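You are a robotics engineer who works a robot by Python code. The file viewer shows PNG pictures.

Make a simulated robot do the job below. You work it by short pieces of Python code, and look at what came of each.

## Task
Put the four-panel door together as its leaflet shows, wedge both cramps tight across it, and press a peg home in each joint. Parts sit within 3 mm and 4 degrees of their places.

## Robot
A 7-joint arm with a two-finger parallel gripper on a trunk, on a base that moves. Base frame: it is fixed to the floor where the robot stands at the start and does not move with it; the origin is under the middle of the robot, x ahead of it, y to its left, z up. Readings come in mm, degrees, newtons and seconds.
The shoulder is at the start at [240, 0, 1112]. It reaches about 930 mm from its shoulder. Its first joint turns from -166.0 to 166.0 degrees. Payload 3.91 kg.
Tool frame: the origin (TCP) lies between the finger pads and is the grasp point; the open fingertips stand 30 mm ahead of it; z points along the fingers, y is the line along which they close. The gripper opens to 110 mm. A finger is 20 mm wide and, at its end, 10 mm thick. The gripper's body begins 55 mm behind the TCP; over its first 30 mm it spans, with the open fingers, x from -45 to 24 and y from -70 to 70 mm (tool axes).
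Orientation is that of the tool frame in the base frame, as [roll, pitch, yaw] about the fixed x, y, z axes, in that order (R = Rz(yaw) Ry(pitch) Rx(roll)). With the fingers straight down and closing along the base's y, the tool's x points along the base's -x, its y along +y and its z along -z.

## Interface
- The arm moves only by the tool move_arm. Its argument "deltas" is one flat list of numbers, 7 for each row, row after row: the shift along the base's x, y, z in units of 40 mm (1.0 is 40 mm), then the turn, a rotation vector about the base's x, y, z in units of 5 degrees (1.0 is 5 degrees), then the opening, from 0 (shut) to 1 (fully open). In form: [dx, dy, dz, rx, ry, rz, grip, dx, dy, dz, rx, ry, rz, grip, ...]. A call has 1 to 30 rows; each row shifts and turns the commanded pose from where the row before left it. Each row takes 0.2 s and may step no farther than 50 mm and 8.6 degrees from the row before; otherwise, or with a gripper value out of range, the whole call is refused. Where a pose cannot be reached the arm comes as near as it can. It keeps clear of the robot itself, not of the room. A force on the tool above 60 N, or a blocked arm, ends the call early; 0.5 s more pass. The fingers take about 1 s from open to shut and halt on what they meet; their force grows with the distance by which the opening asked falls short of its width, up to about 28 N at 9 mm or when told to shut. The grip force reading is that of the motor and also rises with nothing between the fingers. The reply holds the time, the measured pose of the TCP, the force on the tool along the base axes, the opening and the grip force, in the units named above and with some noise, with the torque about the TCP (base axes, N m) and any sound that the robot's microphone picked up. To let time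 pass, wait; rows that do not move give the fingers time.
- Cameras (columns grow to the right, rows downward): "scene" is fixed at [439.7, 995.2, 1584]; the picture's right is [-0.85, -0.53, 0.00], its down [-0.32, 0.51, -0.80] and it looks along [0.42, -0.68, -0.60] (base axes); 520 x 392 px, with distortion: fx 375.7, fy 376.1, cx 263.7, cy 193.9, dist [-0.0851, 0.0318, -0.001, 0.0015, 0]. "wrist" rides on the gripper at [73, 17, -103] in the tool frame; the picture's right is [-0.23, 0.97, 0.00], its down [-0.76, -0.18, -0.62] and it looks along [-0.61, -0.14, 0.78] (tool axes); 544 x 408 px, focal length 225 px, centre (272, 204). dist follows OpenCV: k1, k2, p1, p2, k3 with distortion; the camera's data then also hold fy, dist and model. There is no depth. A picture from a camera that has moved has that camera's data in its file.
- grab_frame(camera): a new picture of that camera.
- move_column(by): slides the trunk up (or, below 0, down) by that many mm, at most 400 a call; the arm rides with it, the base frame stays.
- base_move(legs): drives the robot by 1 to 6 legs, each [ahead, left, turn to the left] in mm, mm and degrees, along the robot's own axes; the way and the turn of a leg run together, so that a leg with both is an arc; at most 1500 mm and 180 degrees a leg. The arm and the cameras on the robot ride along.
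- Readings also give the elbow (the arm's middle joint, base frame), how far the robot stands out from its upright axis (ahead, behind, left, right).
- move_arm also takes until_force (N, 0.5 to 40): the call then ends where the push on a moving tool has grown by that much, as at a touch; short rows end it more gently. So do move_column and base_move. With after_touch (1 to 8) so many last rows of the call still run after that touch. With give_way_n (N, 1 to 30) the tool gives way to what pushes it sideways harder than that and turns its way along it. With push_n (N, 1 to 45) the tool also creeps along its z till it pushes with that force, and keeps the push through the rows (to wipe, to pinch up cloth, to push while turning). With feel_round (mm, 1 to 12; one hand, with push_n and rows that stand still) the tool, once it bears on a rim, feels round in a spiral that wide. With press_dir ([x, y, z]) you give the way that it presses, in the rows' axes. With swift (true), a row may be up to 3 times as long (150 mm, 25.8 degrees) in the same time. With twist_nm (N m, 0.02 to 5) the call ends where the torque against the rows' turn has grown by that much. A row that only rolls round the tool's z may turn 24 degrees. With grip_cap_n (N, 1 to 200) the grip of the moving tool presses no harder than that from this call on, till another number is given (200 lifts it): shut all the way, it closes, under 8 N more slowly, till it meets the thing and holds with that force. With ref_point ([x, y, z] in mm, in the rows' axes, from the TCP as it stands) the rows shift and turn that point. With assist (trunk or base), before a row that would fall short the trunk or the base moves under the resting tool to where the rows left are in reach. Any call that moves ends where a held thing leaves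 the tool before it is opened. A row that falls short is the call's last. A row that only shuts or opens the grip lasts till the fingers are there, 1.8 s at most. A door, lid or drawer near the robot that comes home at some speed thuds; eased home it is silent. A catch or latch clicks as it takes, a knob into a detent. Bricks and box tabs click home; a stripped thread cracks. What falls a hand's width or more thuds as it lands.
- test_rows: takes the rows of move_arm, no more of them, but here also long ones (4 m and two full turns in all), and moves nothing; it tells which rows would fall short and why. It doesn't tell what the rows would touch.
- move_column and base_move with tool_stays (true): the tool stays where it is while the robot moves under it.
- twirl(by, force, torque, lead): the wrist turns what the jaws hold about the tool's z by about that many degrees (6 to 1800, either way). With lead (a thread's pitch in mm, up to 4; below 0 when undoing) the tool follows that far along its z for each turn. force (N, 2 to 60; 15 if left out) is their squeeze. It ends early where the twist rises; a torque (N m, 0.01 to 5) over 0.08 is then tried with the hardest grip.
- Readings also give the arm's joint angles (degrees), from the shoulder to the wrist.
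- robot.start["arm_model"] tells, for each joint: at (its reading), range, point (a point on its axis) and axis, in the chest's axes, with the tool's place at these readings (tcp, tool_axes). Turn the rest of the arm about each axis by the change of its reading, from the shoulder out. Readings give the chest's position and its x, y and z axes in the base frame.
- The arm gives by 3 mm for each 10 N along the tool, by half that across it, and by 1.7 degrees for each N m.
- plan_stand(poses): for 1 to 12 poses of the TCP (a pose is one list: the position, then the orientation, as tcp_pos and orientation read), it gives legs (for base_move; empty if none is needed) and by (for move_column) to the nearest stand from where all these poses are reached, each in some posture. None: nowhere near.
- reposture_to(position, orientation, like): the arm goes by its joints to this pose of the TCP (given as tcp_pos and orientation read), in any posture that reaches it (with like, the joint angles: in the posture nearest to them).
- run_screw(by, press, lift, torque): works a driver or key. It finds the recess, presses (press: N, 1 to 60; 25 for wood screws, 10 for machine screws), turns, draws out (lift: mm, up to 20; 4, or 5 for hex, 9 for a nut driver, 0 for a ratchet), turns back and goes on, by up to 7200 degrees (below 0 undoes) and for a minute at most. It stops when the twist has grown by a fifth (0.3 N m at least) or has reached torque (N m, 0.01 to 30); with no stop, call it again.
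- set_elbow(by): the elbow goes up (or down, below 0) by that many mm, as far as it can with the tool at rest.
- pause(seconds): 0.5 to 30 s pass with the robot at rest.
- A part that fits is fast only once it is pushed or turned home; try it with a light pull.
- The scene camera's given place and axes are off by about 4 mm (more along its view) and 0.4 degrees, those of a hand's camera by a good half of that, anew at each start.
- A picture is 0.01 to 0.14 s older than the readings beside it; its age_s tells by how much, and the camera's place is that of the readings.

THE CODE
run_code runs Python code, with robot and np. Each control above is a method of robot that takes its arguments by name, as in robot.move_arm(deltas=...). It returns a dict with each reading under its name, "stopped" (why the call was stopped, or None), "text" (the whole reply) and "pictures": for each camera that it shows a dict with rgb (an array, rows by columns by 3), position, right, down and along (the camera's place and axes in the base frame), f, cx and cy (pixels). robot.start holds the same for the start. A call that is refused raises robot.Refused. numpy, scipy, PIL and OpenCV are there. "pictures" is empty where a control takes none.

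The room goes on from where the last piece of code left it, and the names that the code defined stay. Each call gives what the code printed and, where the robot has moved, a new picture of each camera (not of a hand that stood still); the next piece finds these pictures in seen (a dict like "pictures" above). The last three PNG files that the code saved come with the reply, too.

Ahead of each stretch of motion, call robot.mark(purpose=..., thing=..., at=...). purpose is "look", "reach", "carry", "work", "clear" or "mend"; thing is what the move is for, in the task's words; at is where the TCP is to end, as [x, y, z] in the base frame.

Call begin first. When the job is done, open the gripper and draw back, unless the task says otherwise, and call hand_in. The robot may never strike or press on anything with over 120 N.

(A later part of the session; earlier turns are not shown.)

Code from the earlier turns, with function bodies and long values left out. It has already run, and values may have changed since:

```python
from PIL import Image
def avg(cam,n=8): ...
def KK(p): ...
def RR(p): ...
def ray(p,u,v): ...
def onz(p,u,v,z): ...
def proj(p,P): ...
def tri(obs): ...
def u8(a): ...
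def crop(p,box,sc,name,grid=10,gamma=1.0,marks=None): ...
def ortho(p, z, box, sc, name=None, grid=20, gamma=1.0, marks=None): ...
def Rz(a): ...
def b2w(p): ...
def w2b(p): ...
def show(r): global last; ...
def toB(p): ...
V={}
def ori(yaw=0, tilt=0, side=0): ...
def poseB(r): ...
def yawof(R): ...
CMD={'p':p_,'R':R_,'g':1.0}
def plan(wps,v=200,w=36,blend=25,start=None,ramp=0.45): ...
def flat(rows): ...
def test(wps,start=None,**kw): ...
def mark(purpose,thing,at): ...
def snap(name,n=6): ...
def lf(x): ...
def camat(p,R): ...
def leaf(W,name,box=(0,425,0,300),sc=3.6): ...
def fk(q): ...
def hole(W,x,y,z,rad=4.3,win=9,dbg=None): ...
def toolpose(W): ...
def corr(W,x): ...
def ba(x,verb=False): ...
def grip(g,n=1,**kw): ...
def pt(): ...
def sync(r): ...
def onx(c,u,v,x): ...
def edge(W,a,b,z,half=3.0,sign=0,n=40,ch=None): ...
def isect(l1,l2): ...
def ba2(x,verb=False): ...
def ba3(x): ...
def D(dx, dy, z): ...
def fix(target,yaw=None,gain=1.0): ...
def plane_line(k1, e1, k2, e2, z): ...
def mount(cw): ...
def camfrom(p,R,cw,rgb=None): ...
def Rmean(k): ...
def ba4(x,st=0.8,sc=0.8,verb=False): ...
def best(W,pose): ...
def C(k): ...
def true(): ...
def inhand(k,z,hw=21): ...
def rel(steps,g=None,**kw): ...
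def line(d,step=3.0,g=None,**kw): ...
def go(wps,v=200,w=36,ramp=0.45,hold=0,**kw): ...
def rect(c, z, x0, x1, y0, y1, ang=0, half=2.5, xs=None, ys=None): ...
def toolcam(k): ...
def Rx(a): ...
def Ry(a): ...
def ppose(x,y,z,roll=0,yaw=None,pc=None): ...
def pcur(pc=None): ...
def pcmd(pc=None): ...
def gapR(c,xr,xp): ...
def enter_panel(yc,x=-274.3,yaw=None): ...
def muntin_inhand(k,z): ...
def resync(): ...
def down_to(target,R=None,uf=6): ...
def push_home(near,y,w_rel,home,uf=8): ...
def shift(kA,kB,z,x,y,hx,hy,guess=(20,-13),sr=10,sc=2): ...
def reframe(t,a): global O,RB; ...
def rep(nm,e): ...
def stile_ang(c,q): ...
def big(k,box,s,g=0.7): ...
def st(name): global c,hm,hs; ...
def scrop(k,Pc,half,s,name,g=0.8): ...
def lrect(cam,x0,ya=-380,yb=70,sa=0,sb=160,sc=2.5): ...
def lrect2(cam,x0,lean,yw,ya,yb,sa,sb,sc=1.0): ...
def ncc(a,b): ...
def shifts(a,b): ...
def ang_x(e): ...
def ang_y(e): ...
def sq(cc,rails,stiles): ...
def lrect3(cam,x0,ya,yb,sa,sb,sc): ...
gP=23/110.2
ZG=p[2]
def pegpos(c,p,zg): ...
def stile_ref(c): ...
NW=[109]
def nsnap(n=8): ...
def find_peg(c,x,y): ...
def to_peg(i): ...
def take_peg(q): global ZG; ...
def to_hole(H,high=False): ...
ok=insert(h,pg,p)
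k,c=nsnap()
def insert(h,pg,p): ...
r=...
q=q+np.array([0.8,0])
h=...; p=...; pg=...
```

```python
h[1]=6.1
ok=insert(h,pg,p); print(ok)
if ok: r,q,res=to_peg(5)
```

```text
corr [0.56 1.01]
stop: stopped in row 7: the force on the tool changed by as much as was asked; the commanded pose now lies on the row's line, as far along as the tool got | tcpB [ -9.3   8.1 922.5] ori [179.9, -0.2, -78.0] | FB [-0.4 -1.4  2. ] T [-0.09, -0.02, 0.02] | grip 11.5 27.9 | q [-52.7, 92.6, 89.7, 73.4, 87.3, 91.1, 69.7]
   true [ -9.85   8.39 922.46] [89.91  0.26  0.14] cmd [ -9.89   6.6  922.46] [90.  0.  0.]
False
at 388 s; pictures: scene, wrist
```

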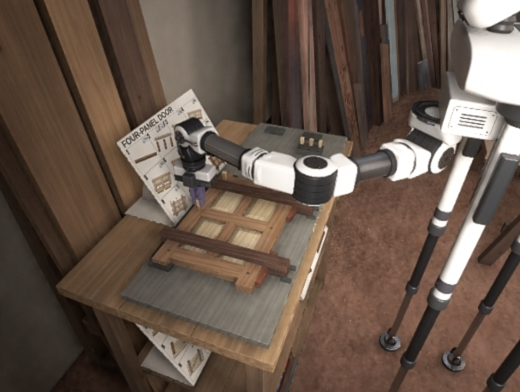

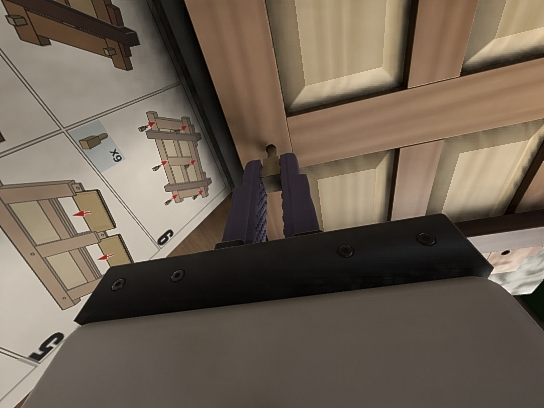

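```python
p,R=pt(); k,c=nsnap(10)
pg,w=pegpos(c,p,ZG); print(pg,w,pg+R[:,2]*47.5)
ortho(c,862.6,(-35,20,-25,45),14,'o2.png',grid=5,gamma=0.7)
print(edge(c,(-32,-15),(-90,-15),862.6,half=3),edge(C('W%d'%(NW[0]-2)),(-32,-15),(-90,-15),862.6,half=3))
print(edge(c,(16,-40),(16,-5),862.6,half=3),edge(C('W%d'%(NW[0]-2)),(16,-40),(16,-5),862.6,half=3))
```

```text
true [ -9.85   8.39 922.46] [89.91  0.26  0.14] cmd [ -9.89   6.6  922.46] [90.  0.  0.]
[ -9.84982317   7.93614731 909.78456837] 12.45 [ -9.96683386   7.71730831 862.2852166 ]
(array([-32.        , -14.32312332]), array([-90.        , -14.07189719]), 0.02181483234536674) (array([-32.        , -14.82677211]), array([-90.        , -14.66817869]), 0.020332489700473466)
(array([ 16.97954244, -40.        ]), array([17.12542339, -5.        ]), 0.018702686098461263) (array([ 15.67954244, -40.        ]), array([15.82542339, -5.        ]), 0.018702686098461374)
at 388 s; pictures: o2.png
```

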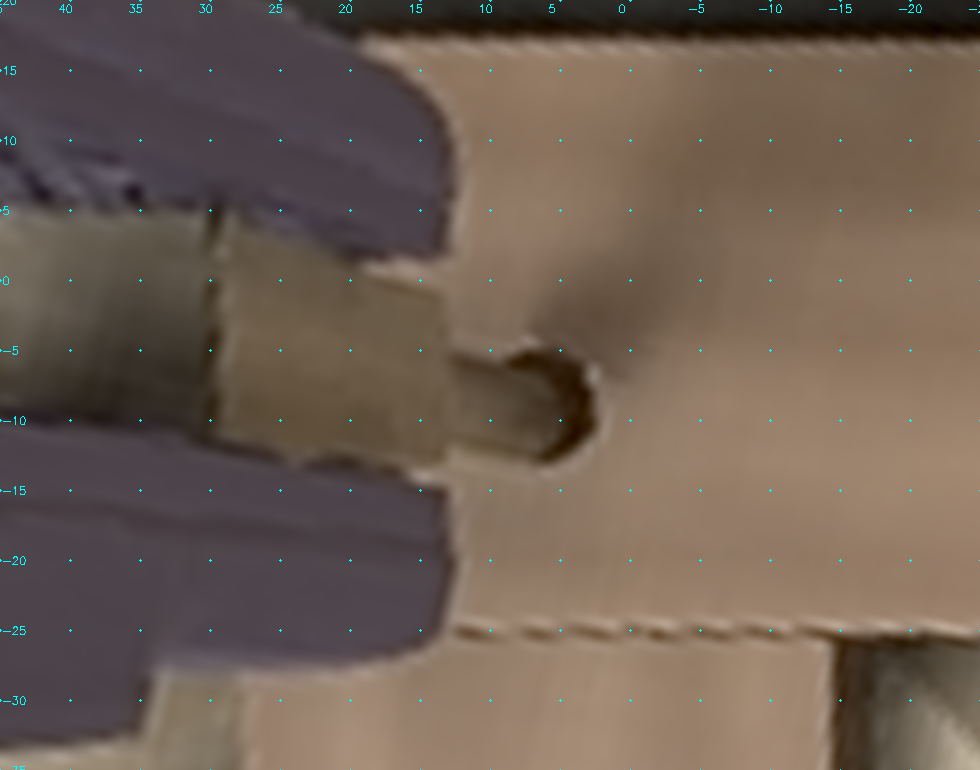

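```python
def finish(zh):
    L=CMD['p'][2]-(zh-9.5); n=int(round(L/2.1))
    r=rel([(0,0,-L/n)]*n+[(0,0,0)]*2,until_force=30); p2,_=pt(); print('   proud',round(p2[2]-zh,2))
    if 'snap' not in r['text'] or r['stopped']: return False
    up=0.5*(p2[2]-CMD['p'][2]+r['ft_force'][2]/1.9)+2.2
    r=rel([(0,0,up*0.4),(0,0,up*0.35),(0,0,up*0.25)]+[(0,0,0)]*3); p3,_=pt(); print('   pull',r['ft_force'][2],'moved',round(p3[2]-p2[2],2))
    return r['ft_force'][2]<-1.5
CMD['p']=p.copy(); zh=898.5+ZG-899.9
r=rel([(0.7,-0.8,0.6),(0.5,-0.6,0),(0,0,-2),(0,0,-3),(0,0,-3.5),(0,0,-3.5)],until_force=9); p1,_=pt()
ok=False
if not r['stopped'] and p1[2]<917: ok=finish(zh)
print(ok)
```

```text
stop: None | tcpB [ -9.    6.4 914.2] ori [179.7, -0.1, -77.9] | FB [-3.6 -0.5  7.2] T [-0.08, 0.18, 0.03] | grip 11.5 28.3 | q [-52.1, 92.1, 90.2, 72.6, 87.7, 90.7, 69.9]
   true [ -9.55   6.09 914.41] [89.95  0.13  0.33] cmd [ -8.65   6.99 911.06] [90.  0.  0.]
stop: None | tcpB [ -8.6   6.7 901.7] ori [180.0, 0.0, -77.8] | FB [-4.2 -0.7 20.4] T [-0.05, 0.14, 0.03] | grip 11.5 27.6 | q [-52.1, 91.1, 91.0, 72.8, 88.6, 89.4, 69.8]
heard snap
   true [ -9.     6.6  901.56] [90.03  0.07  0.05] cmd [ -8.65   6.99 890.08] [90.  0.  0.]
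   proud 1.98
stop: None | tcpB [ -8.4   7.  901.8] ori [179.7, -0.3, -77.9] | FB [-1.2 -2.2 -5.2] T [-0.05, 0.03, 0.01] | grip 11.5 27.9 | q [-52.3, 91.3, 91.0, 73.0, 88.2, 89.6, 69.8]
   true [ -8.81   6.57 901.28] [89.96  0.33  0.3 ] cmd [ -8.65   6.99 903.39] [90.  0.  0.]
   pull -5.2 moved -0.28
True
at 393 s; pictures: scene, wrist
```

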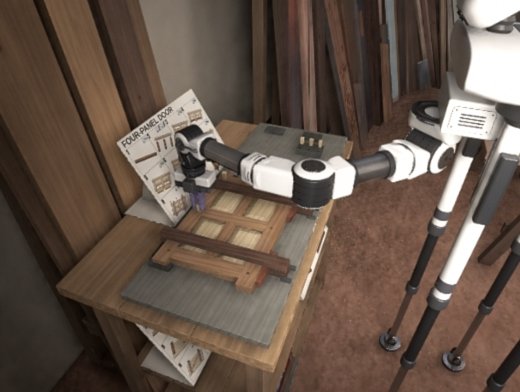

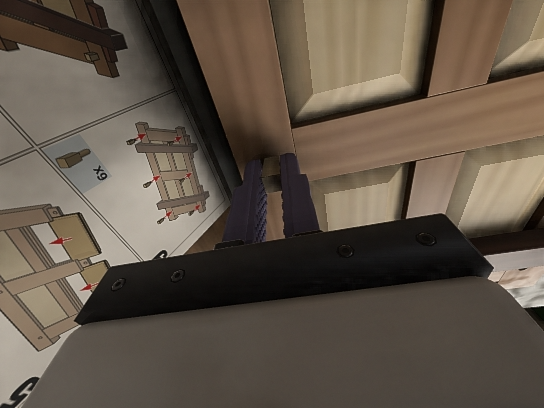

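```python
k,c=nsnap(10); ortho(c,862.6,(-35,20,-25,45),14,'o2.png',grid=5,gamma=0.7)
r,q,res=to_peg(5)
```

```text
stop: None | tcpB [ -8.4   6.9 901.9] ori [179.8, -0.3, -77.9] | FB [-0.4  0.2  0.2] T [-0.02, 0.0, 0.03] | grip 22.5 0.0 | q [-52.3, 91.2, 90.9, 72.9, 88.2, 89.6, 69.8]
stop: None | tcpB [-192.5 -498.2  923.4] ori [179.8, -0.3, -77.9] | FB [ 0.3 -0.2  0.2] T [-0.04, 0.0, 0.01] | grip 22.5 0.0 | q [-9.3, 96.3, 91.3, 96.7, 83.6, 87.8, 3.2]
   rows 18
   true [-192.21 -498.64  923.88] [89.92  0.33  0.26] cmd [-192.7 -497.   924. ] [90.  0.  0.]
peg at [-193.84 -497.4 ] res 0.05
at 399 s; pictures: scene, wrist, o2.png, o1.png
```

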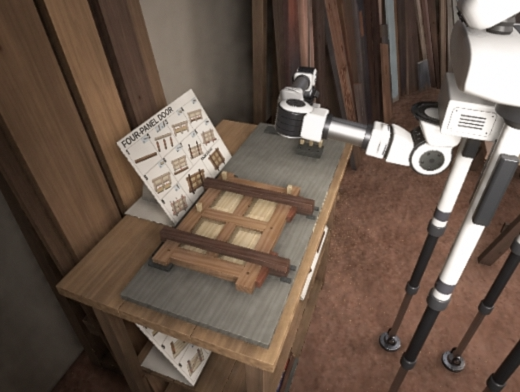

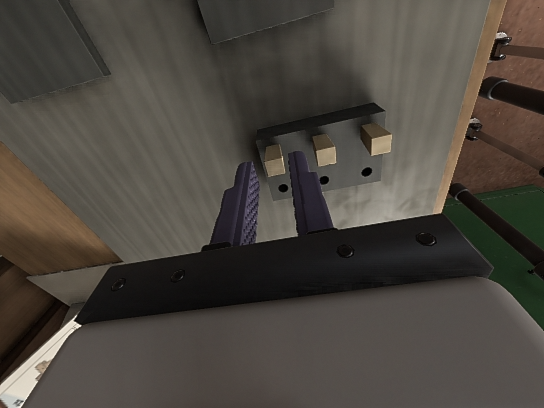

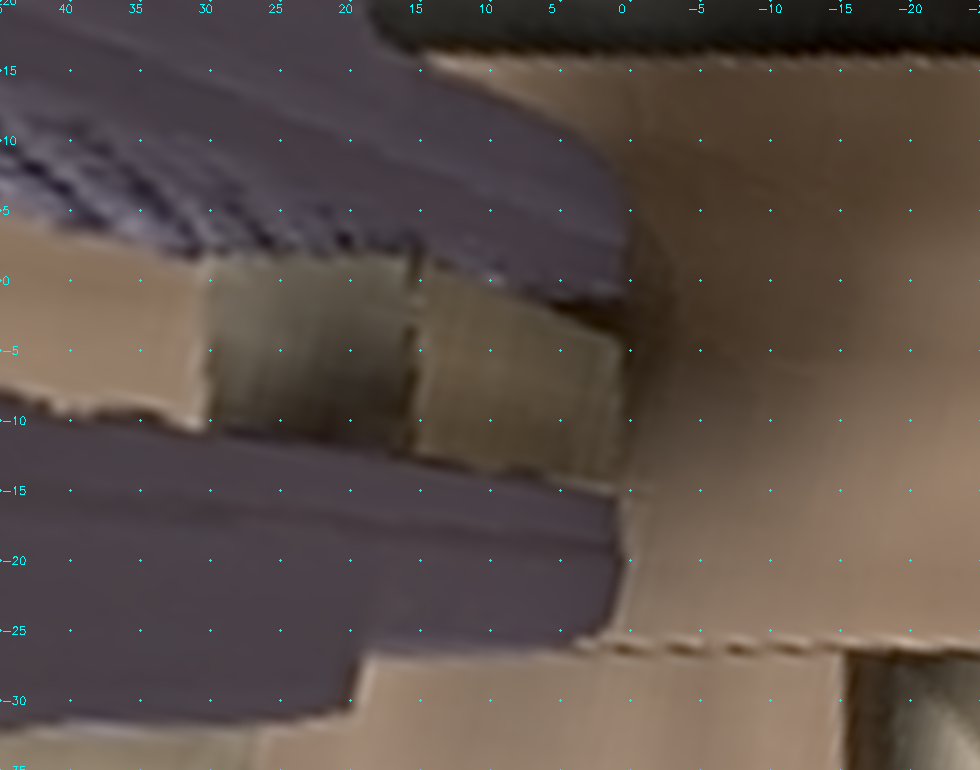

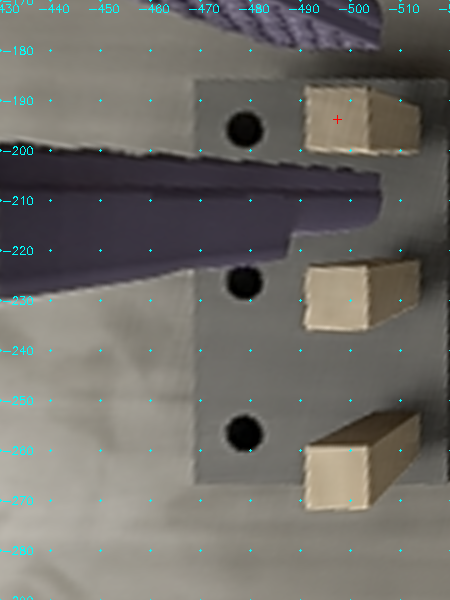

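```python
t=test([([-193,-497,960],ori(90),0),([-9,184,960],None,0),([-9,184,889],None,0)],v=240)
if 'every row' in t['text']:
    q=q+np.array([0.4,0.3])
    if take_peg(q):
        h,pg,p=to_hole(np.array([-9.2,184.3]),high=True); kH='W%d'%(NW[0]-1)
```

```text
20 rows: every row is in reach
   d [ -1.23   1.54 -23.38]
stop: None | tcpB [-192.5 -494.7  900.8] ori [-179.8, -0.1, -77.9] | FB [0.  0.1 0.4] T [0.02, 0.01, -0.02] | grip 22.5 0.1 | q [-9.7, 93.7, 92.8, 97.7, 86.9, 86.7, 2.6]
   rows 6
stop: None | tcpB [-192.6 -494.8  900.9] ori [-179.8, -0.1, -77.9] | FB [-0.7 -0.4  0.4] T [0.0, 0.04, 0.0] | grip 11.4 28.4 | q [-9.7, 93.7, 92.7, 97.7, 86.9, 86.7, 2.6]
   true [-192.76 -495.3   900.38] [89.95  0.16 -0.16] cmd [-193.44 -497.1   900.5 ] [90.  0.  0.]
stop: None | tcpB [ -9.7 183.3 937.2] ori [-179.9, 0.3, -77.9] | FB [-0.7  0.  -1. ] T [0.01, -0.01, 0.02] | grip 11.4 28.3 | q [-53.3, 93.5, 89.7, 46.3, 87.9, 92.4, 97.3]
   rows 23
   true [-10.14 183.28 937.65] [89.96 -0.26 -0.08] cmd [ -9.2  184.3  936.98] [90.  0.  0.]
hole [ -9.71 184.54 862.6 ] peg [-10.14 181.28 925.56] 12.48 tip [-10.08 181.49 878.06]
at 406 s; pictures: scene, wrist, o2.png
```

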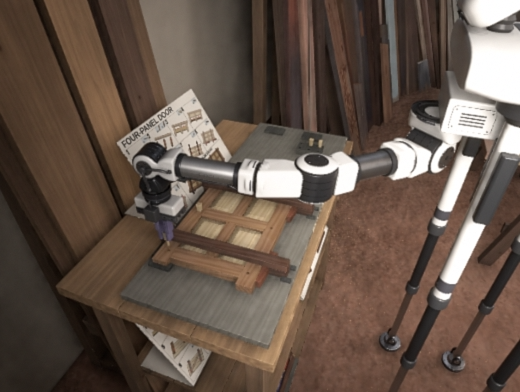

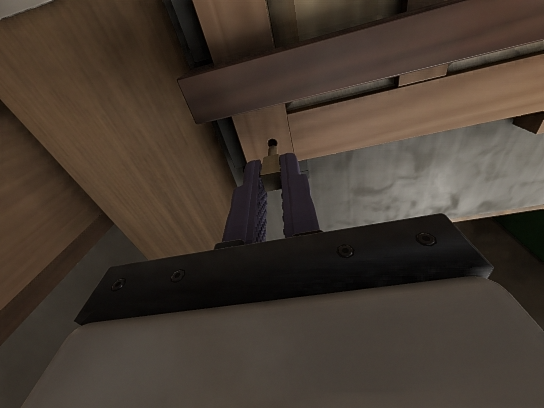

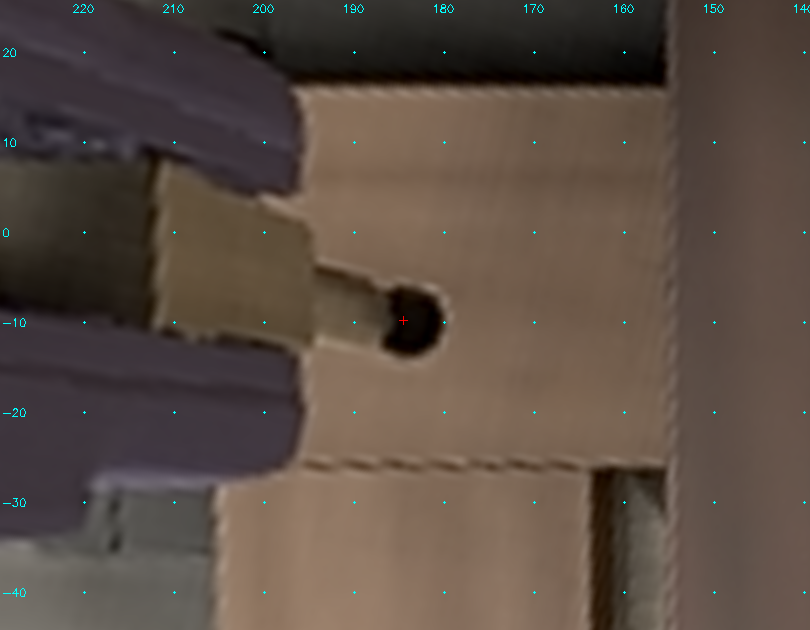

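```python
def refs(c,H,far):
    s=1 if far else -1
    e1=edge(c,(H[0]+s*26,H[1]-24),(H[0]+s*26,H[1]-6),862.6,half=3,n=20)
    e2=edge(c,(H[0]-s*22,H[1]-21),(H[0]-s*60,H[1]-21),862.6,half=2.2,n=24)
    return np.array([(e1[0][0]+e1[1][0])/2,(e2[0][1]+e2[1][1])/2])
def lower(h,pg,p,far,kH):
    R=true()[1]; tip=pg+R[:,2]*47.5+[-0.35,0,0]; d=h[:2]-tip[:2]; print('corr',d.round(2))
    zh=898.5+ZG-899.9; mark('work','peg',[h[0],h[1],zh]); CMD['p']=p.copy()
    dz=862.6+3.0-tip[2]
    r=rel([(d[0]*0.5,d[1]*0.5,dz*0.3),(d[0]*0.5,d[1]*0.5,dz*0.4),(0,0,dz*0.3)],until_force=8); p,R=pt()
    k,c=nsnap(10); s=refs(c,h,far)-refs(C(kH),h,far); pg,w=pegpos(c,p,ZG); tip=pg+R[:,2]*47.5+[-0.35,0,0]
    d=h[:2]+s-tip[:2]; print('view shift',s.round(2),'tip',tip.round(2),w,'left to correct',d.round(2))
    ortho(c,862.6,(h[0]-25,h[0]+28,h[1]-35,h[1]+35),12,'o2.png',grid=5,gamma=0.7,marks=[h[:2]+s])
    return d,p,zh
def enter(d,p,zh):
    CMD['p']=p.copy(); d=np.where(np.abs(d)<0.35,0,d)
    r=rel([(d[0],d[1],-1),(0,0,-2.5),(0,0,-3),(0,0,-3.5),(0,0,-3.5)],until_force=10); p1,_=pt()
    if r['stopped'] or p1[2]>zh+19.5: return False
    return finish(zh)
h=np.array([-9.8,184.0,862.6])
d,p,zh=lower(h,pg,p,True,kH)
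```

```text
corr [0.63 2.51]
stop: None | tcpB [ -8.6 186.4 926. ] ori [-179.8, 0.3, -77.9] | FB [ 1.  -0.4 -0.6] T [0.0, 0.01, -0.03] | grip 11.4 27.5 | q [-52.9, 92.5, 90.2, 45.4, 88.4, 91.5, 97.9]
   true [ -8.41 186.6  925.96] [89.95 -0.25 -0.18] cmd [ -9.51 185.79 925.18] [90.  0.  0.]
view shift [0.37 1.17] tip [ -8.61 184.81 866.37] 12.47 left to correct [-0.82  0.36]
at 407 s; pictures: scene, wrist, o2.png
```

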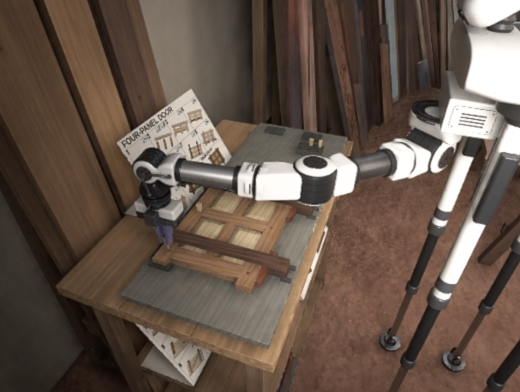

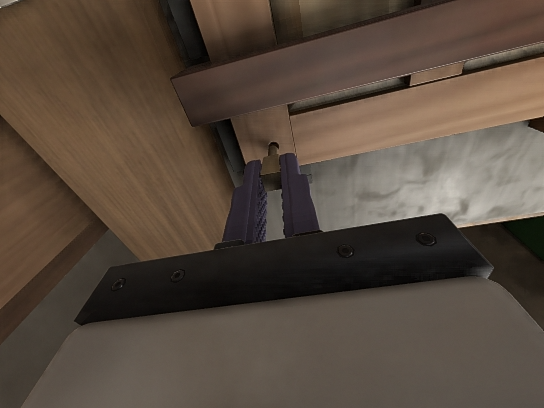

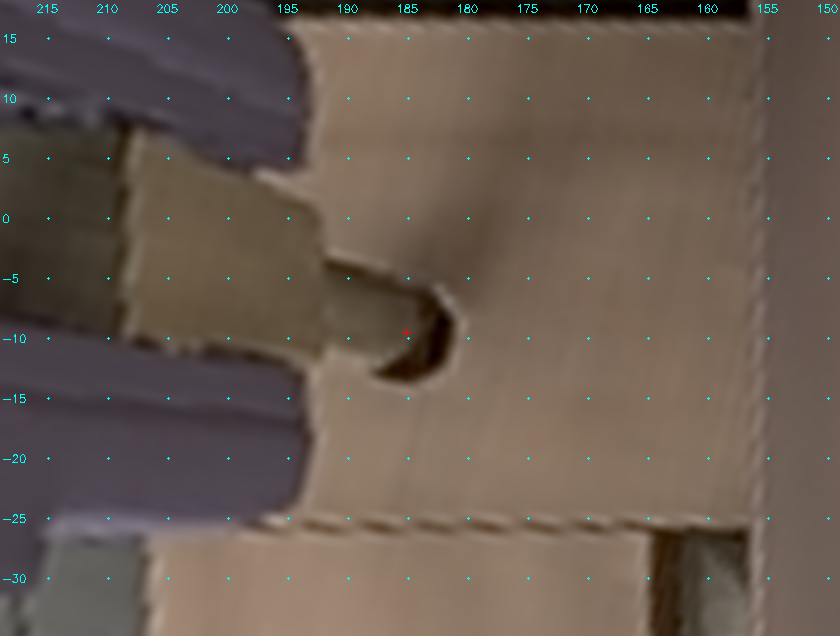

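```python
ok=enter(d,p,zh); print(ok)
if ok:
    k,c=nsnap(10); ortho(c,862.6,(-35,20,150,220),12,'o2.png',grid=5,gamma=0.7)
    r,q,res=to_peg(4)
```

```text
stop: None | tcpB [-10.4 187.  915.5] ori [-179.5, 0.1, -78.0] | FB [ 1.6 -1.   3.9] T [-0.05, -0.11, -0.02] | grip 11.4 28.4 | q [-53.4, 91.7, 90.4, 46.0, 88.6, 90.5, 97.8]
   true [-10.03 187.18 915.46] [89.87 -0.09 -0.4 ] cmd [ -9.23 186.95 912.46] [90.  0.  0.]
stop: None | tcpB [ -9.6 187.4 899.6] ori [-179.4, 0.4, -77.8] | FB [-0.  -0.5 20.3] T [0.0, 0.0, -0.03] | grip 11.4 28.0 | q [-53.2, 90.4, 91.0, 46.0, 89.3, 89.1, 97.7]
heard snap
   true [-10.06 187.15 899.76] [89.99 -0.38 -0.54] cmd [ -9.23 186.95 889.48] [90.  0.  0.]
   proud 0.77
stop: None | tcpB [ -9.2 187.6 899.6] ori [-179.8, 0.1, -77.8] | FB [ 0.9 -2.8 -1.6] T [-0.01, -0.06, -0.03] | grip 11.4 28.3 | q [-53.2, 90.6, 91.0, 45.8, 89.0, 89.5, 97.8]
   true [ -9.36 186.95 899.7 ] [89.99 -0.06 -0.2 ] cmd [ -9.23 186.95 902.16] [90.  0.  0.]
   pull -1.6 moved -0.06
True
stop: None | tcpB [-11.  187.3 901.5] ori [-179.8, 0.1, -77.8] | FB [0.1 0.4 0.3] T [-0.01, 0.02, 0.02] | grip 22.5 0.1 | q [-53.2, 90.7, 91.0, 45.7, 88.9, 89.6, 97.9]
stop: None | tcpB [-229.7 -497.3  922.9] ori [-179.8, 0.1, -77.8] | FB [ 0.7 -0.1 -0.6] T [-0.04, -0.01, 0.0] | grip 22.5 0.0 | q [-9.9, 95.7, 90.4, 103.6, 84.7, 88.5, -3.2]
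   rows 21
   true [-229.46 -497.2   922.41] [89.97 -0.12 -0.15] cmd [-228.7 -497.   924. ] [90.  0.  0.]
peg at [-228.51 -496.53] res 0.06
at 418 s; pictures: scene, wrist, o2.png, o1.png
```

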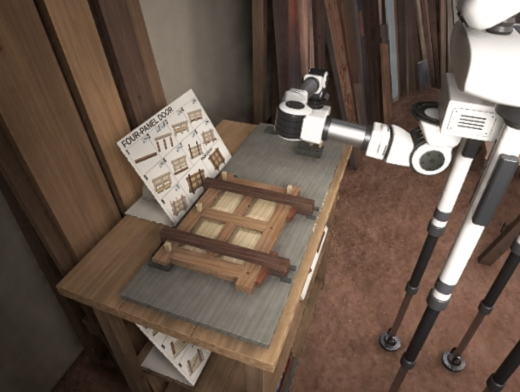

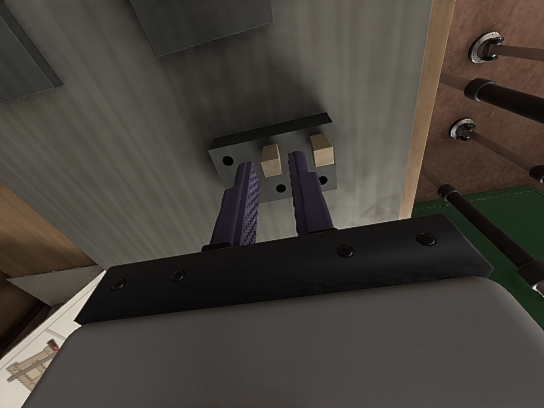

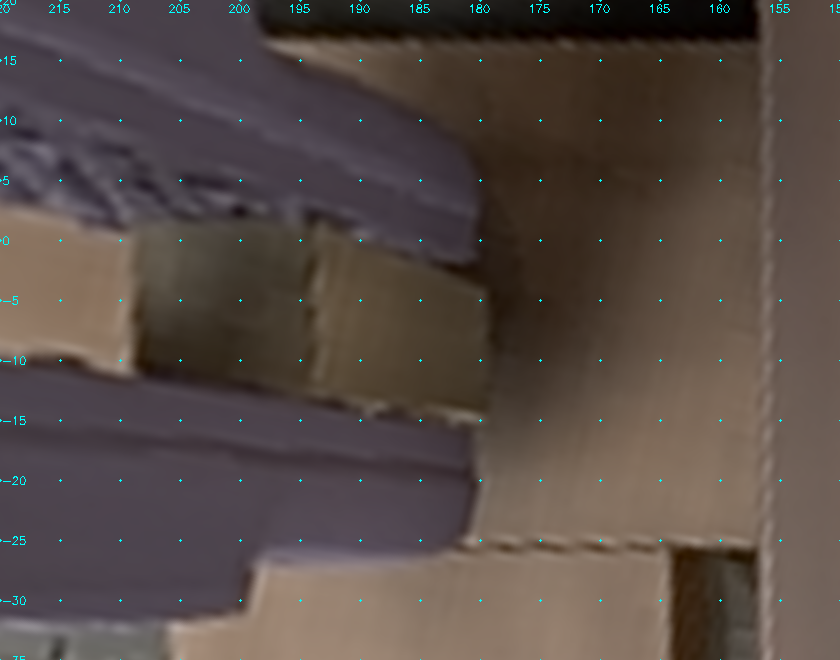

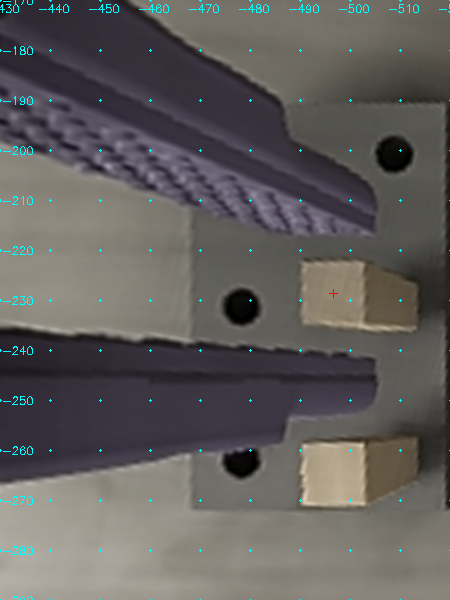

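```python
q=q+np.array([-0.4,-0.3])
if take_peg(q):
    h,pg,p=to_hole(np.array([-238.0,7.0]),high=True); kH='W%d'%(NW[0]-1)
```

```text
d [  0.55   0.37 -21.91]
stop: None | tcpB [-228.2 -496.3  901.8] ori [-179.8, 0.1, -77.8] | FB [ 0.2 -0.4  0.5] T [-0.01, -0.05, -0.02] | grip 22.5 0.1 | q [-10.0, 94.3, 92.2, 103.8, 86.5, 87.0, -3.2]
   rows 6
stop: None | tcpB [-228.2 -496.5  902.6] ori [179.9, 0.1, -78.1] | FB [0.6 0.1 0.1] T [-0.01, -0.01, 0.01] | grip 11.9 28.1 | q [-10.1, 94.2, 92.2, 103.6, 86.3, 87.0, -2.9]
   true [-228.45 -495.87  901.52] [89.81 -0.04  0.13] cmd [-228.91 -496.83  900.5 ] [90.  0.  0.]
stop: None | tcpB [-238.2    7.1  936. ] ori [179.9, 0.1, -78.1] | FB [ 0.3 -0.6 -1.3] T [0.01, -0.02, 0.01] | grip 11.9 27.8 | q [-86.0, 90.5, 83.3, 122.5, 86.0, 95.4, 53.7]
   rows 18
   true [-238.39    7.21  936.  ] [89.84 -0.03  0.13] cmd [-238.      7.    938.12] [90.  0.  0.]
hole [-238.55    7.22  862.6 ] peg [-238.39    6.09  922.78] 12.32 tip [-238.5     6.12  875.28]
at 425 s; pictures: scene, wrist, o2.png
```

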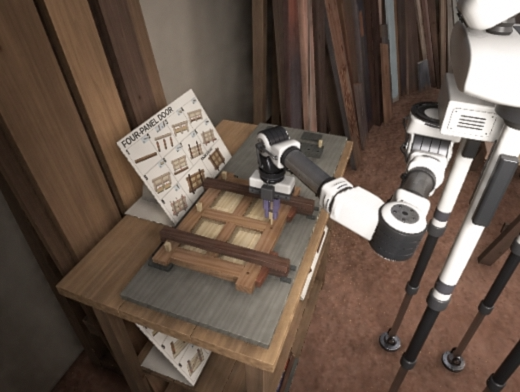

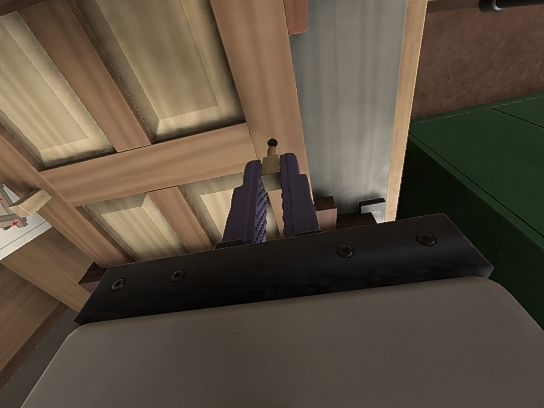

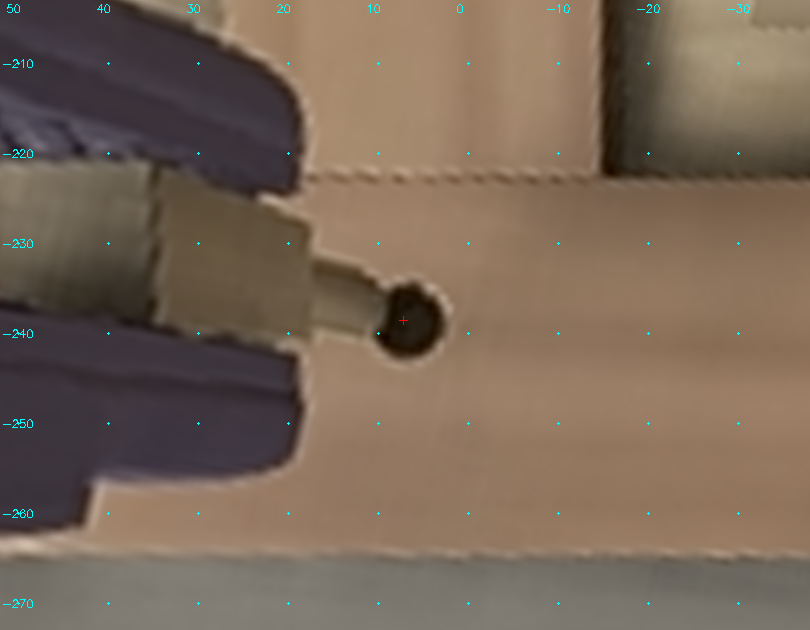

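```python
h=np.array([-238.6,6.8,862.6])
d,p,zh=lower(h,pg,p,False,kH)
ok=False
if np.abs(d).max()<2.5:
    ok=enter(d,p,zh)
print(ok)
if ok:
    k,c=nsnap(10); ortho(c,862.6,(-265,-210,-28,42),12,'o2.png',grid=5,gamma=0.7)
    r,q,res=to_peg(3)
```

```text
corr [0.25 0.68]
stop: None | tcpB [-238.3    7.2  928.9] ori [179.9, 0.1, -78.1] | FB [ 0.3 -0.3  0. ] T [0.0, -0.02, 0.0] | grip 11.9 27.9 | q [-86.3, 90.0, 84.3, 122.8, 86.9, 94.9, 53.8]
   true [-238.87    7.65  928.57] [89.85 -0.03  0.1 ] cmd [-238.14    7.89  926.32] [90.  0.  0.]
view shift [ 0.66 -0.  ] tip [-239.3     6.56  867.84] 12.33 left to correct [1.37 0.24]
stop: None | tcpB [-236.8    7.1  916.2] ori [179.9, 0.1, -78.0] | FB [-0.9  0.8  3.6] T [0.04, 0.01, 0.01] | grip 11.9 27.9 | q [-86.1, 89.2, 85.9, 122.8, 88.5, 94.0, 53.8]
   true [-237.22    7.64  916.04] [89.85 -0.05  0.11] cmd [-237.5     7.65  915.07] [90.  0.  0.]
stop: None | tcpB [-237.6    7.2  898.1] ori [-179.9, 0.1, -77.9] | FB [-1.1  0.4 18.9] T [-0.01, 0.05, 0.03] | grip 11.9 28.1 | q [-86.2, 86.6, 88.3, 122.8, 92.1, 93.3, 53.9]
heard snap
   true [-237.47    7.2   897.84] [89.93 -0.1  -0.12] cmd [-237.5     7.65  890.62] [90.  0.  0.]
   proud -2.29
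stop: None | tcpB [-237.5    7.2  898.2] ori [179.8, 0.0, -78.0] | FB [-1.3  0.5 -6.1] T [-0.03, 0.0, -0.04] | grip 11.9 27.4 | q [-86.2, 86.7, 88.2, 122.9, 91.7, 93.4, 54.0]
   true [-237.61    7.52  898.61] [89.88  0.01  0.19] cmd [-237.5     7.65  901.41] [90.  0.  0.]
   pull -6.1 moved 0.77
True
stop: None | tcpB [-237.4    7.3  898.3] ori [179.8, 0.0, -78.0] | FB [-0.2 -0.1  0. ] T [0.02, -0.03, -0.01] | grip 22.6 0.1 | q [-86.2, 86.7, 88.2, 122.8, 91.8, 93.3, 54.0]
stop: None | tcpB [-264.3 -499.8  923.5] ori [179.8, 0.1, -77.9] | FB [-0.4 -0.3  0.8] T [-0.02, 0.01, 0.01] | grip 22.6 0.2 | q [-9.7, 94.6, 89.2, 108.7, 85.3, 89.3, -8.5]
   rows 17
   true [-264.47 -499.83  923.55] [89.91 -0.07  0.19] cmd [-264.7 -497.   924. ] [90.  0.  0.]
peg at [-265.16 -497.85] res 0.1
at 436 s; pictures: scene, wrist, o2.png, o1.png
```

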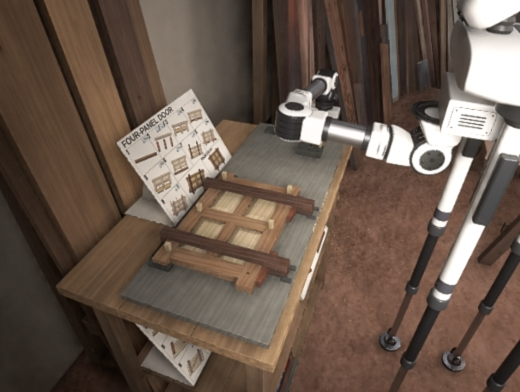

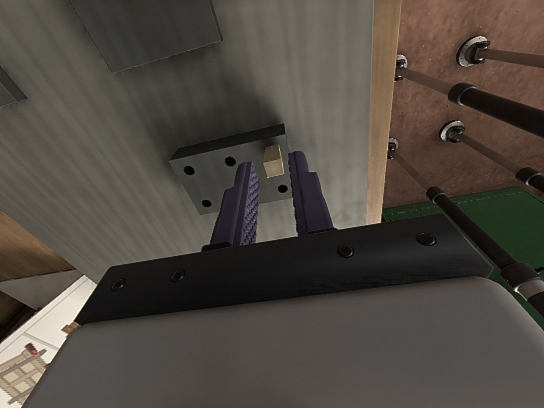

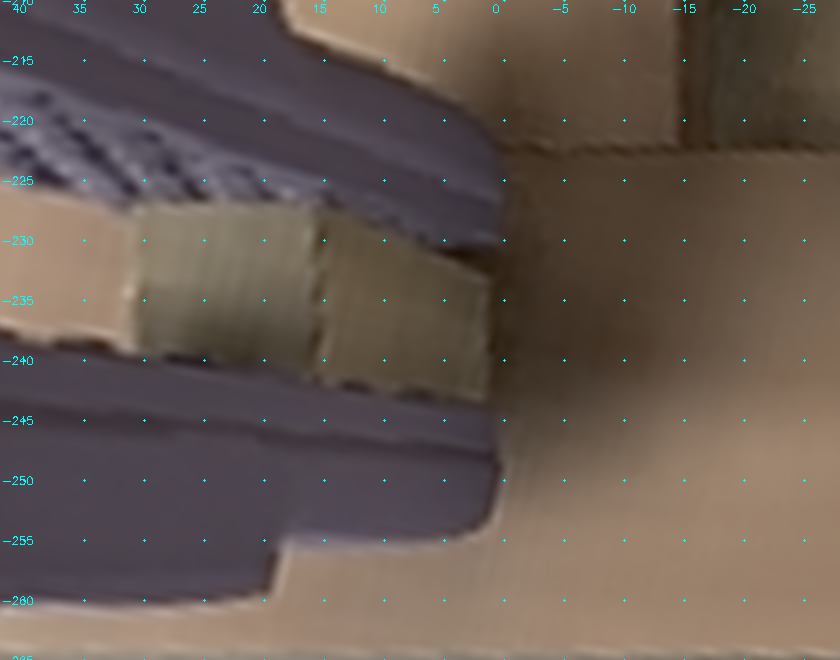

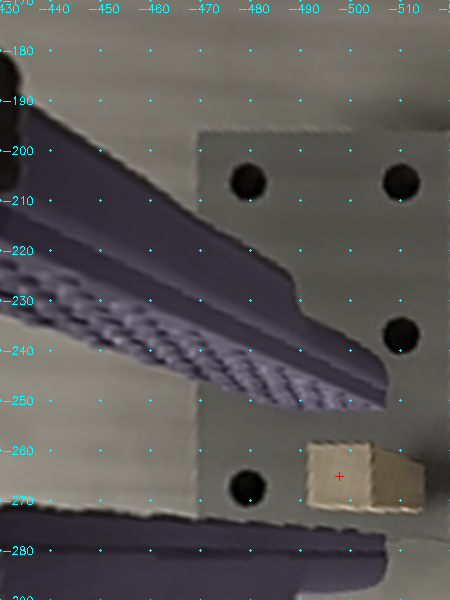

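```python
q=q+np.array([0.2,-0.9])
if take_peg(q):
    h,pg,p=to_hole(np.array([-237.5,185.5]),high=True); kH='W%d'%(NW[0]-1)
```

```text
d [ -0.49   1.07 -23.05]
stop: None | tcpB [-263.8 -496.   900.4] ori [-179.8, 0.1, -77.7] | FB [0.  0.2 0.1] T [0.0, 0.0, 0.02] | grip 22.6 0.1 | q [-10.1, 93.3, 91.5, 109.4, 87.6, 87.6, -9.0]
   rows 6
stop: None | tcpB [-264.  -496.1  900.3] ori [-179.8, 0.1, -77.7] | FB [-0.8 -0.9 -0.2] T [0.0, -0.02, 0.0] | grip 11.6 28.0 | q [-10.1, 93.3, 91.5, 109.5, 87.6, 87.6, -9.1]
   true [-263.71 -495.47  901.08] [90.18 -0.05 -0.18] cmd [-264.96 -498.75  900.5 ] [90.  0.  0.]
stop: None | tcpB [-236.2  185.4  937.8] ori [-179.8, 0.1, -77.7] | FB [-1.4  0.7  0.1] T [-0.01, 0.02, 0.0] | grip 11.6 28.2 | q [-94.2, 90.1, 84.3, 102.0, 88.9, 95.3, 82.4]
   rows 22
   true [-237.76  184.92  937.83] [90.18 -0.07 -0.22] cmd [-237.5   185.5   937.68] [90.  0.  0.]
hole [-236.8   186.88  862.6 ] peg [-237.76  183.37  925.05] 12.46 tip [-237.57  183.43  877.55]
at 443 s; pictures: scene, wrist, o2.png
```

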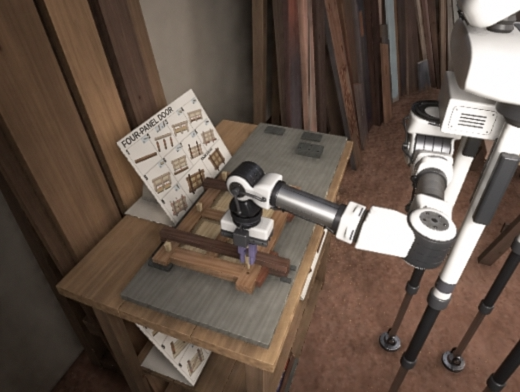

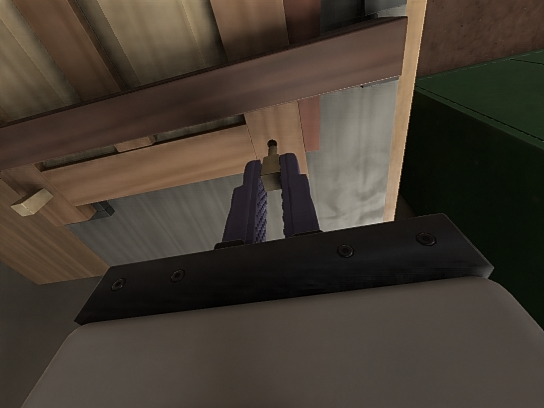

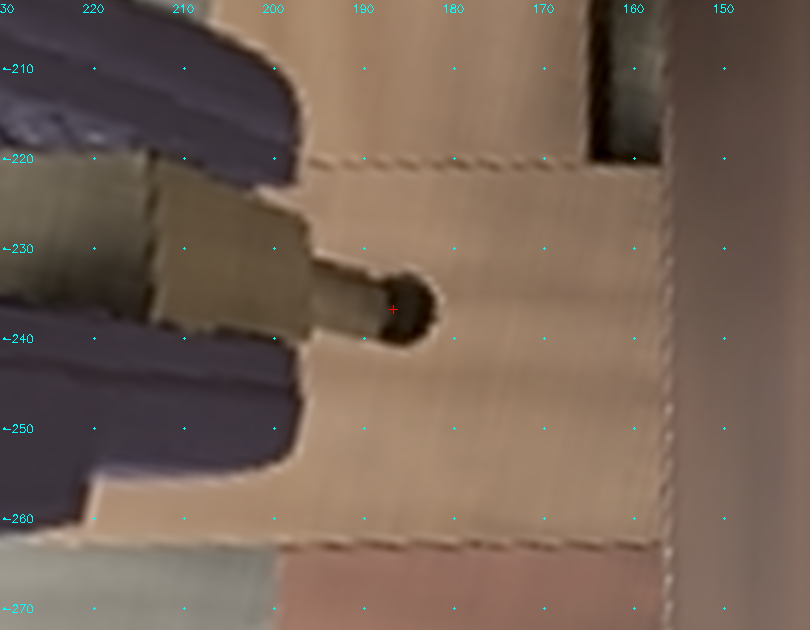

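```python
kL=kH
h=np.array([-236.8,186.1,862.6])
d,p,zh=lower(h,pg,p,False,kH)
ok=False
if np.abs(d).max()<2.5:
    ok=enter(d,p,zh)
print(ok)
k,c=nsnap(10); ortho(c,862.6,(-265,-210,150,220),12,'o1.png',grid=5,gamma=0.7)
```

```text
corr [1.12 2.67]
stop: None | tcpB [-238.2  184.9  925.1] ori [-179.8, 0.1, -77.7] | FB [-1.  -0.4  0.5] T [0.02, -0.03, 0.0] | grip 11.6 28.4 | q [-94.3, 89.3, 85.4, 101.9, 89.8, 94.5, 82.7]
   true [-238.18  185.18  925.55] [90.13 -0.04 -0.14] cmd [-236.64  187.59  925.88] [90.  0.  0.]
view shift [-0.71 -1.5 ] tip [-238.41  183.63  865.27] 12.41 left to correct [0.89 0.97]
stop: None | tcpB [-235.5  188.3  915.8] ori [-179.7, 0.1, -77.7] | FB [-1.2 -1.2  5. ] T [-0.03, 0.04, -0.02] | grip 11.6 28.8 | q [-94.2, 88.6, 86.4, 101.6, 90.8, 93.6, 82.9]
   true [-236.07  188.    915.66] [90.16 -0.03 -0.25] cmd [-237.28  186.14  912.05] [90.  0.  0.]
stop: None | tcpB [-236.3  187.3  900.7] ori [-179.7, 0.1, -77.7] | FB [-2.3 -1.  20.7] T [-0.1, 0.11, -0.03] | grip 11.6 28.0 | q [-94.1, 87.0, 87.2, 101.4, 92.5, 93.1, 83.1]
heard snap
   true [-235.99  187.59  900.17] [90.17 -0.04 -0.26] cmd [-237.28  186.14  890.18] [90.  0.  0.]
   proud 0.49
stop: None | tcpB [-236.4  188.4  902.4] ori [-179.7, 0.2, -77.7] | FB [ 2.4 -0.3 -6.5] T [0.06, -0.03, 0.05] | grip 11.6 27.7 | q [-94.4, 87.3, 87.1, 101.9, 92.3, 93.1, 82.9]
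   true [-236.92  187.94  901.7 ] [90.16 -0.14 -0.25] cmd [-237.28  186.14  902.82] [90.  0.  0.]
   pull -6.5 moved 1.52
True
at 450 s; pictures: scene, wrist, o2.png, o1.png
```

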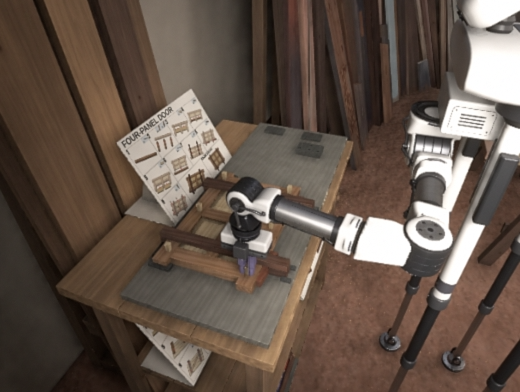

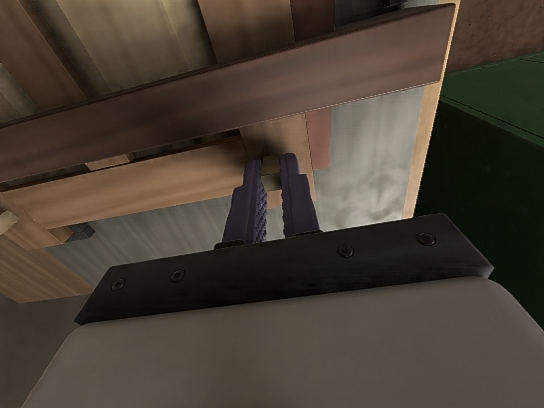

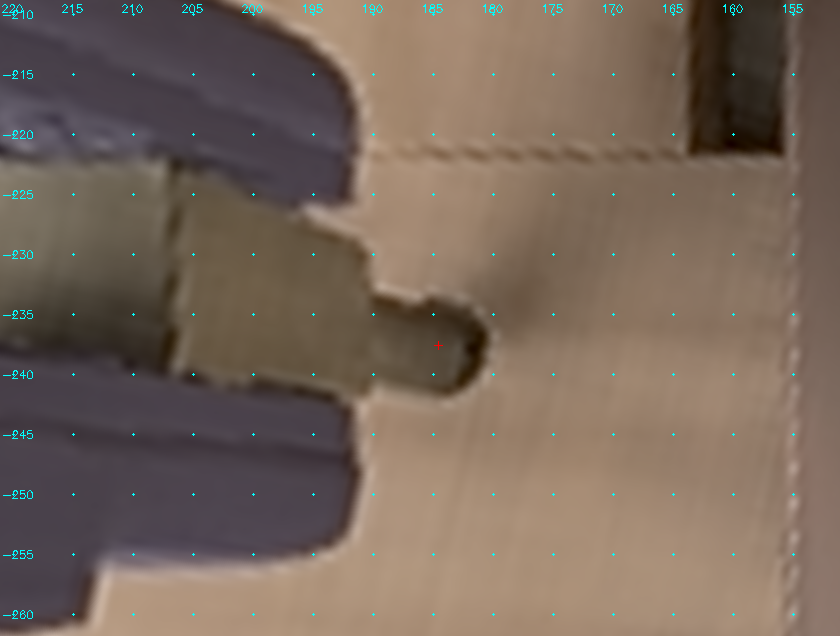

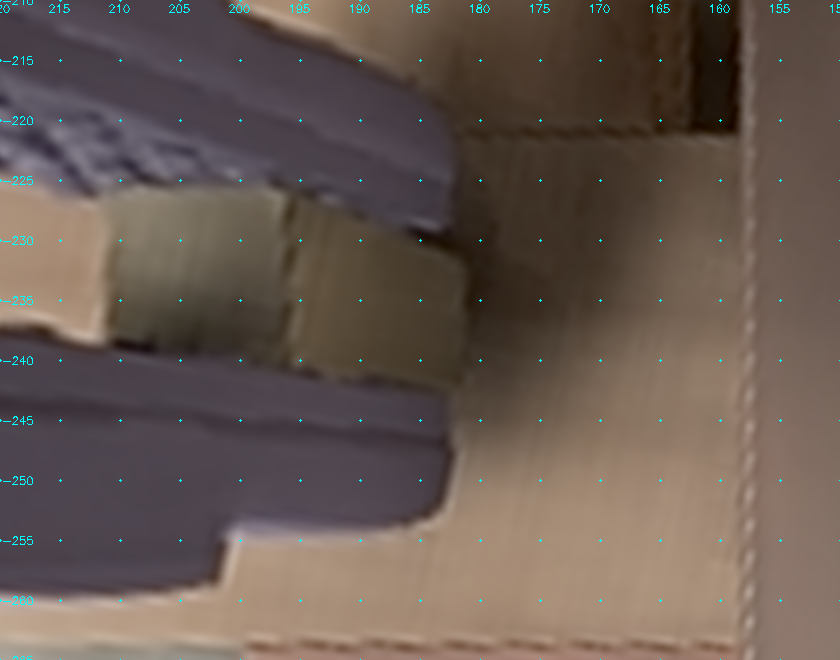

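```python
tgt=[-300,-310,1040]
mark('clear','peg',tgt)
r=rel([(0,0,-2.0,0.0),(0,0,0,gP)]); r=grip(gP)
p0=CMD['p'].copy()
wps=[(p0+[0,0,30],None,None,80),(p0+[-5,-20,75],None,0.5,170),(tgt,ori(90),1.0,240)]
test(wps)
r=go(wps); pt()
kF,c=nsnap(12)
V['SF']=toB(avg('scene',40))
Image.fromarray(u8(V['SF']['rgb'])[110:320,130:370]).resize((1200,1050),Image.LANCZOS).save('s.png')
ortho(C('SF'),862.6,(-350,60,-260,260),2.2,'o2.png',grid=20)
Image.fromarray(big(kF,(0,0,544,330),2.4,g=0.8)).save('o1.png')
```

```text
stop: None | tcpB [-236.   188.6  902.4] ori [-179.8, 0.1, -77.6] | FB [ 0.4  0.1 -0.8] T [0.01, 0.0, 0.0] | grip 22.6 0.0 | q [-94.2, 87.3, 87.2, 101.5, 92.2, 93.2, 83.0]
stop: None | tcpB [-236.1  188.5  902.2] ori [-179.9, 0.1, -77.6] | FB [-0.3 -0.1  0.4] T [-0.02, 0.0, 0.01] | grip 22.6 0.0 | q [-94.2, 87.3, 87.2, 101.5, 92.2, 93.2, 83.0]
16 rows: every row is in reach
stop: None | tcpB [-300.5 -309.1 1039.2] ori [179.9, 0.2, -77.7] | FB [ 0.1 -0.2 -0.6] T [-0.01, -0.01, 0.0] | grip 108.8 0.0 | q [-44.8, 109.0, 73.0, 130.7, 64.6, 89.9, 1.4]
   rows 16
   true [-300.92 -309.47 1038.84] [90.2  -0.09  0.09] cmd [-300. -310. 1040.] [90.  0.  0.]
at 454 s; pictures: scene, wrist, s.png, o2.png, o1.png
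```

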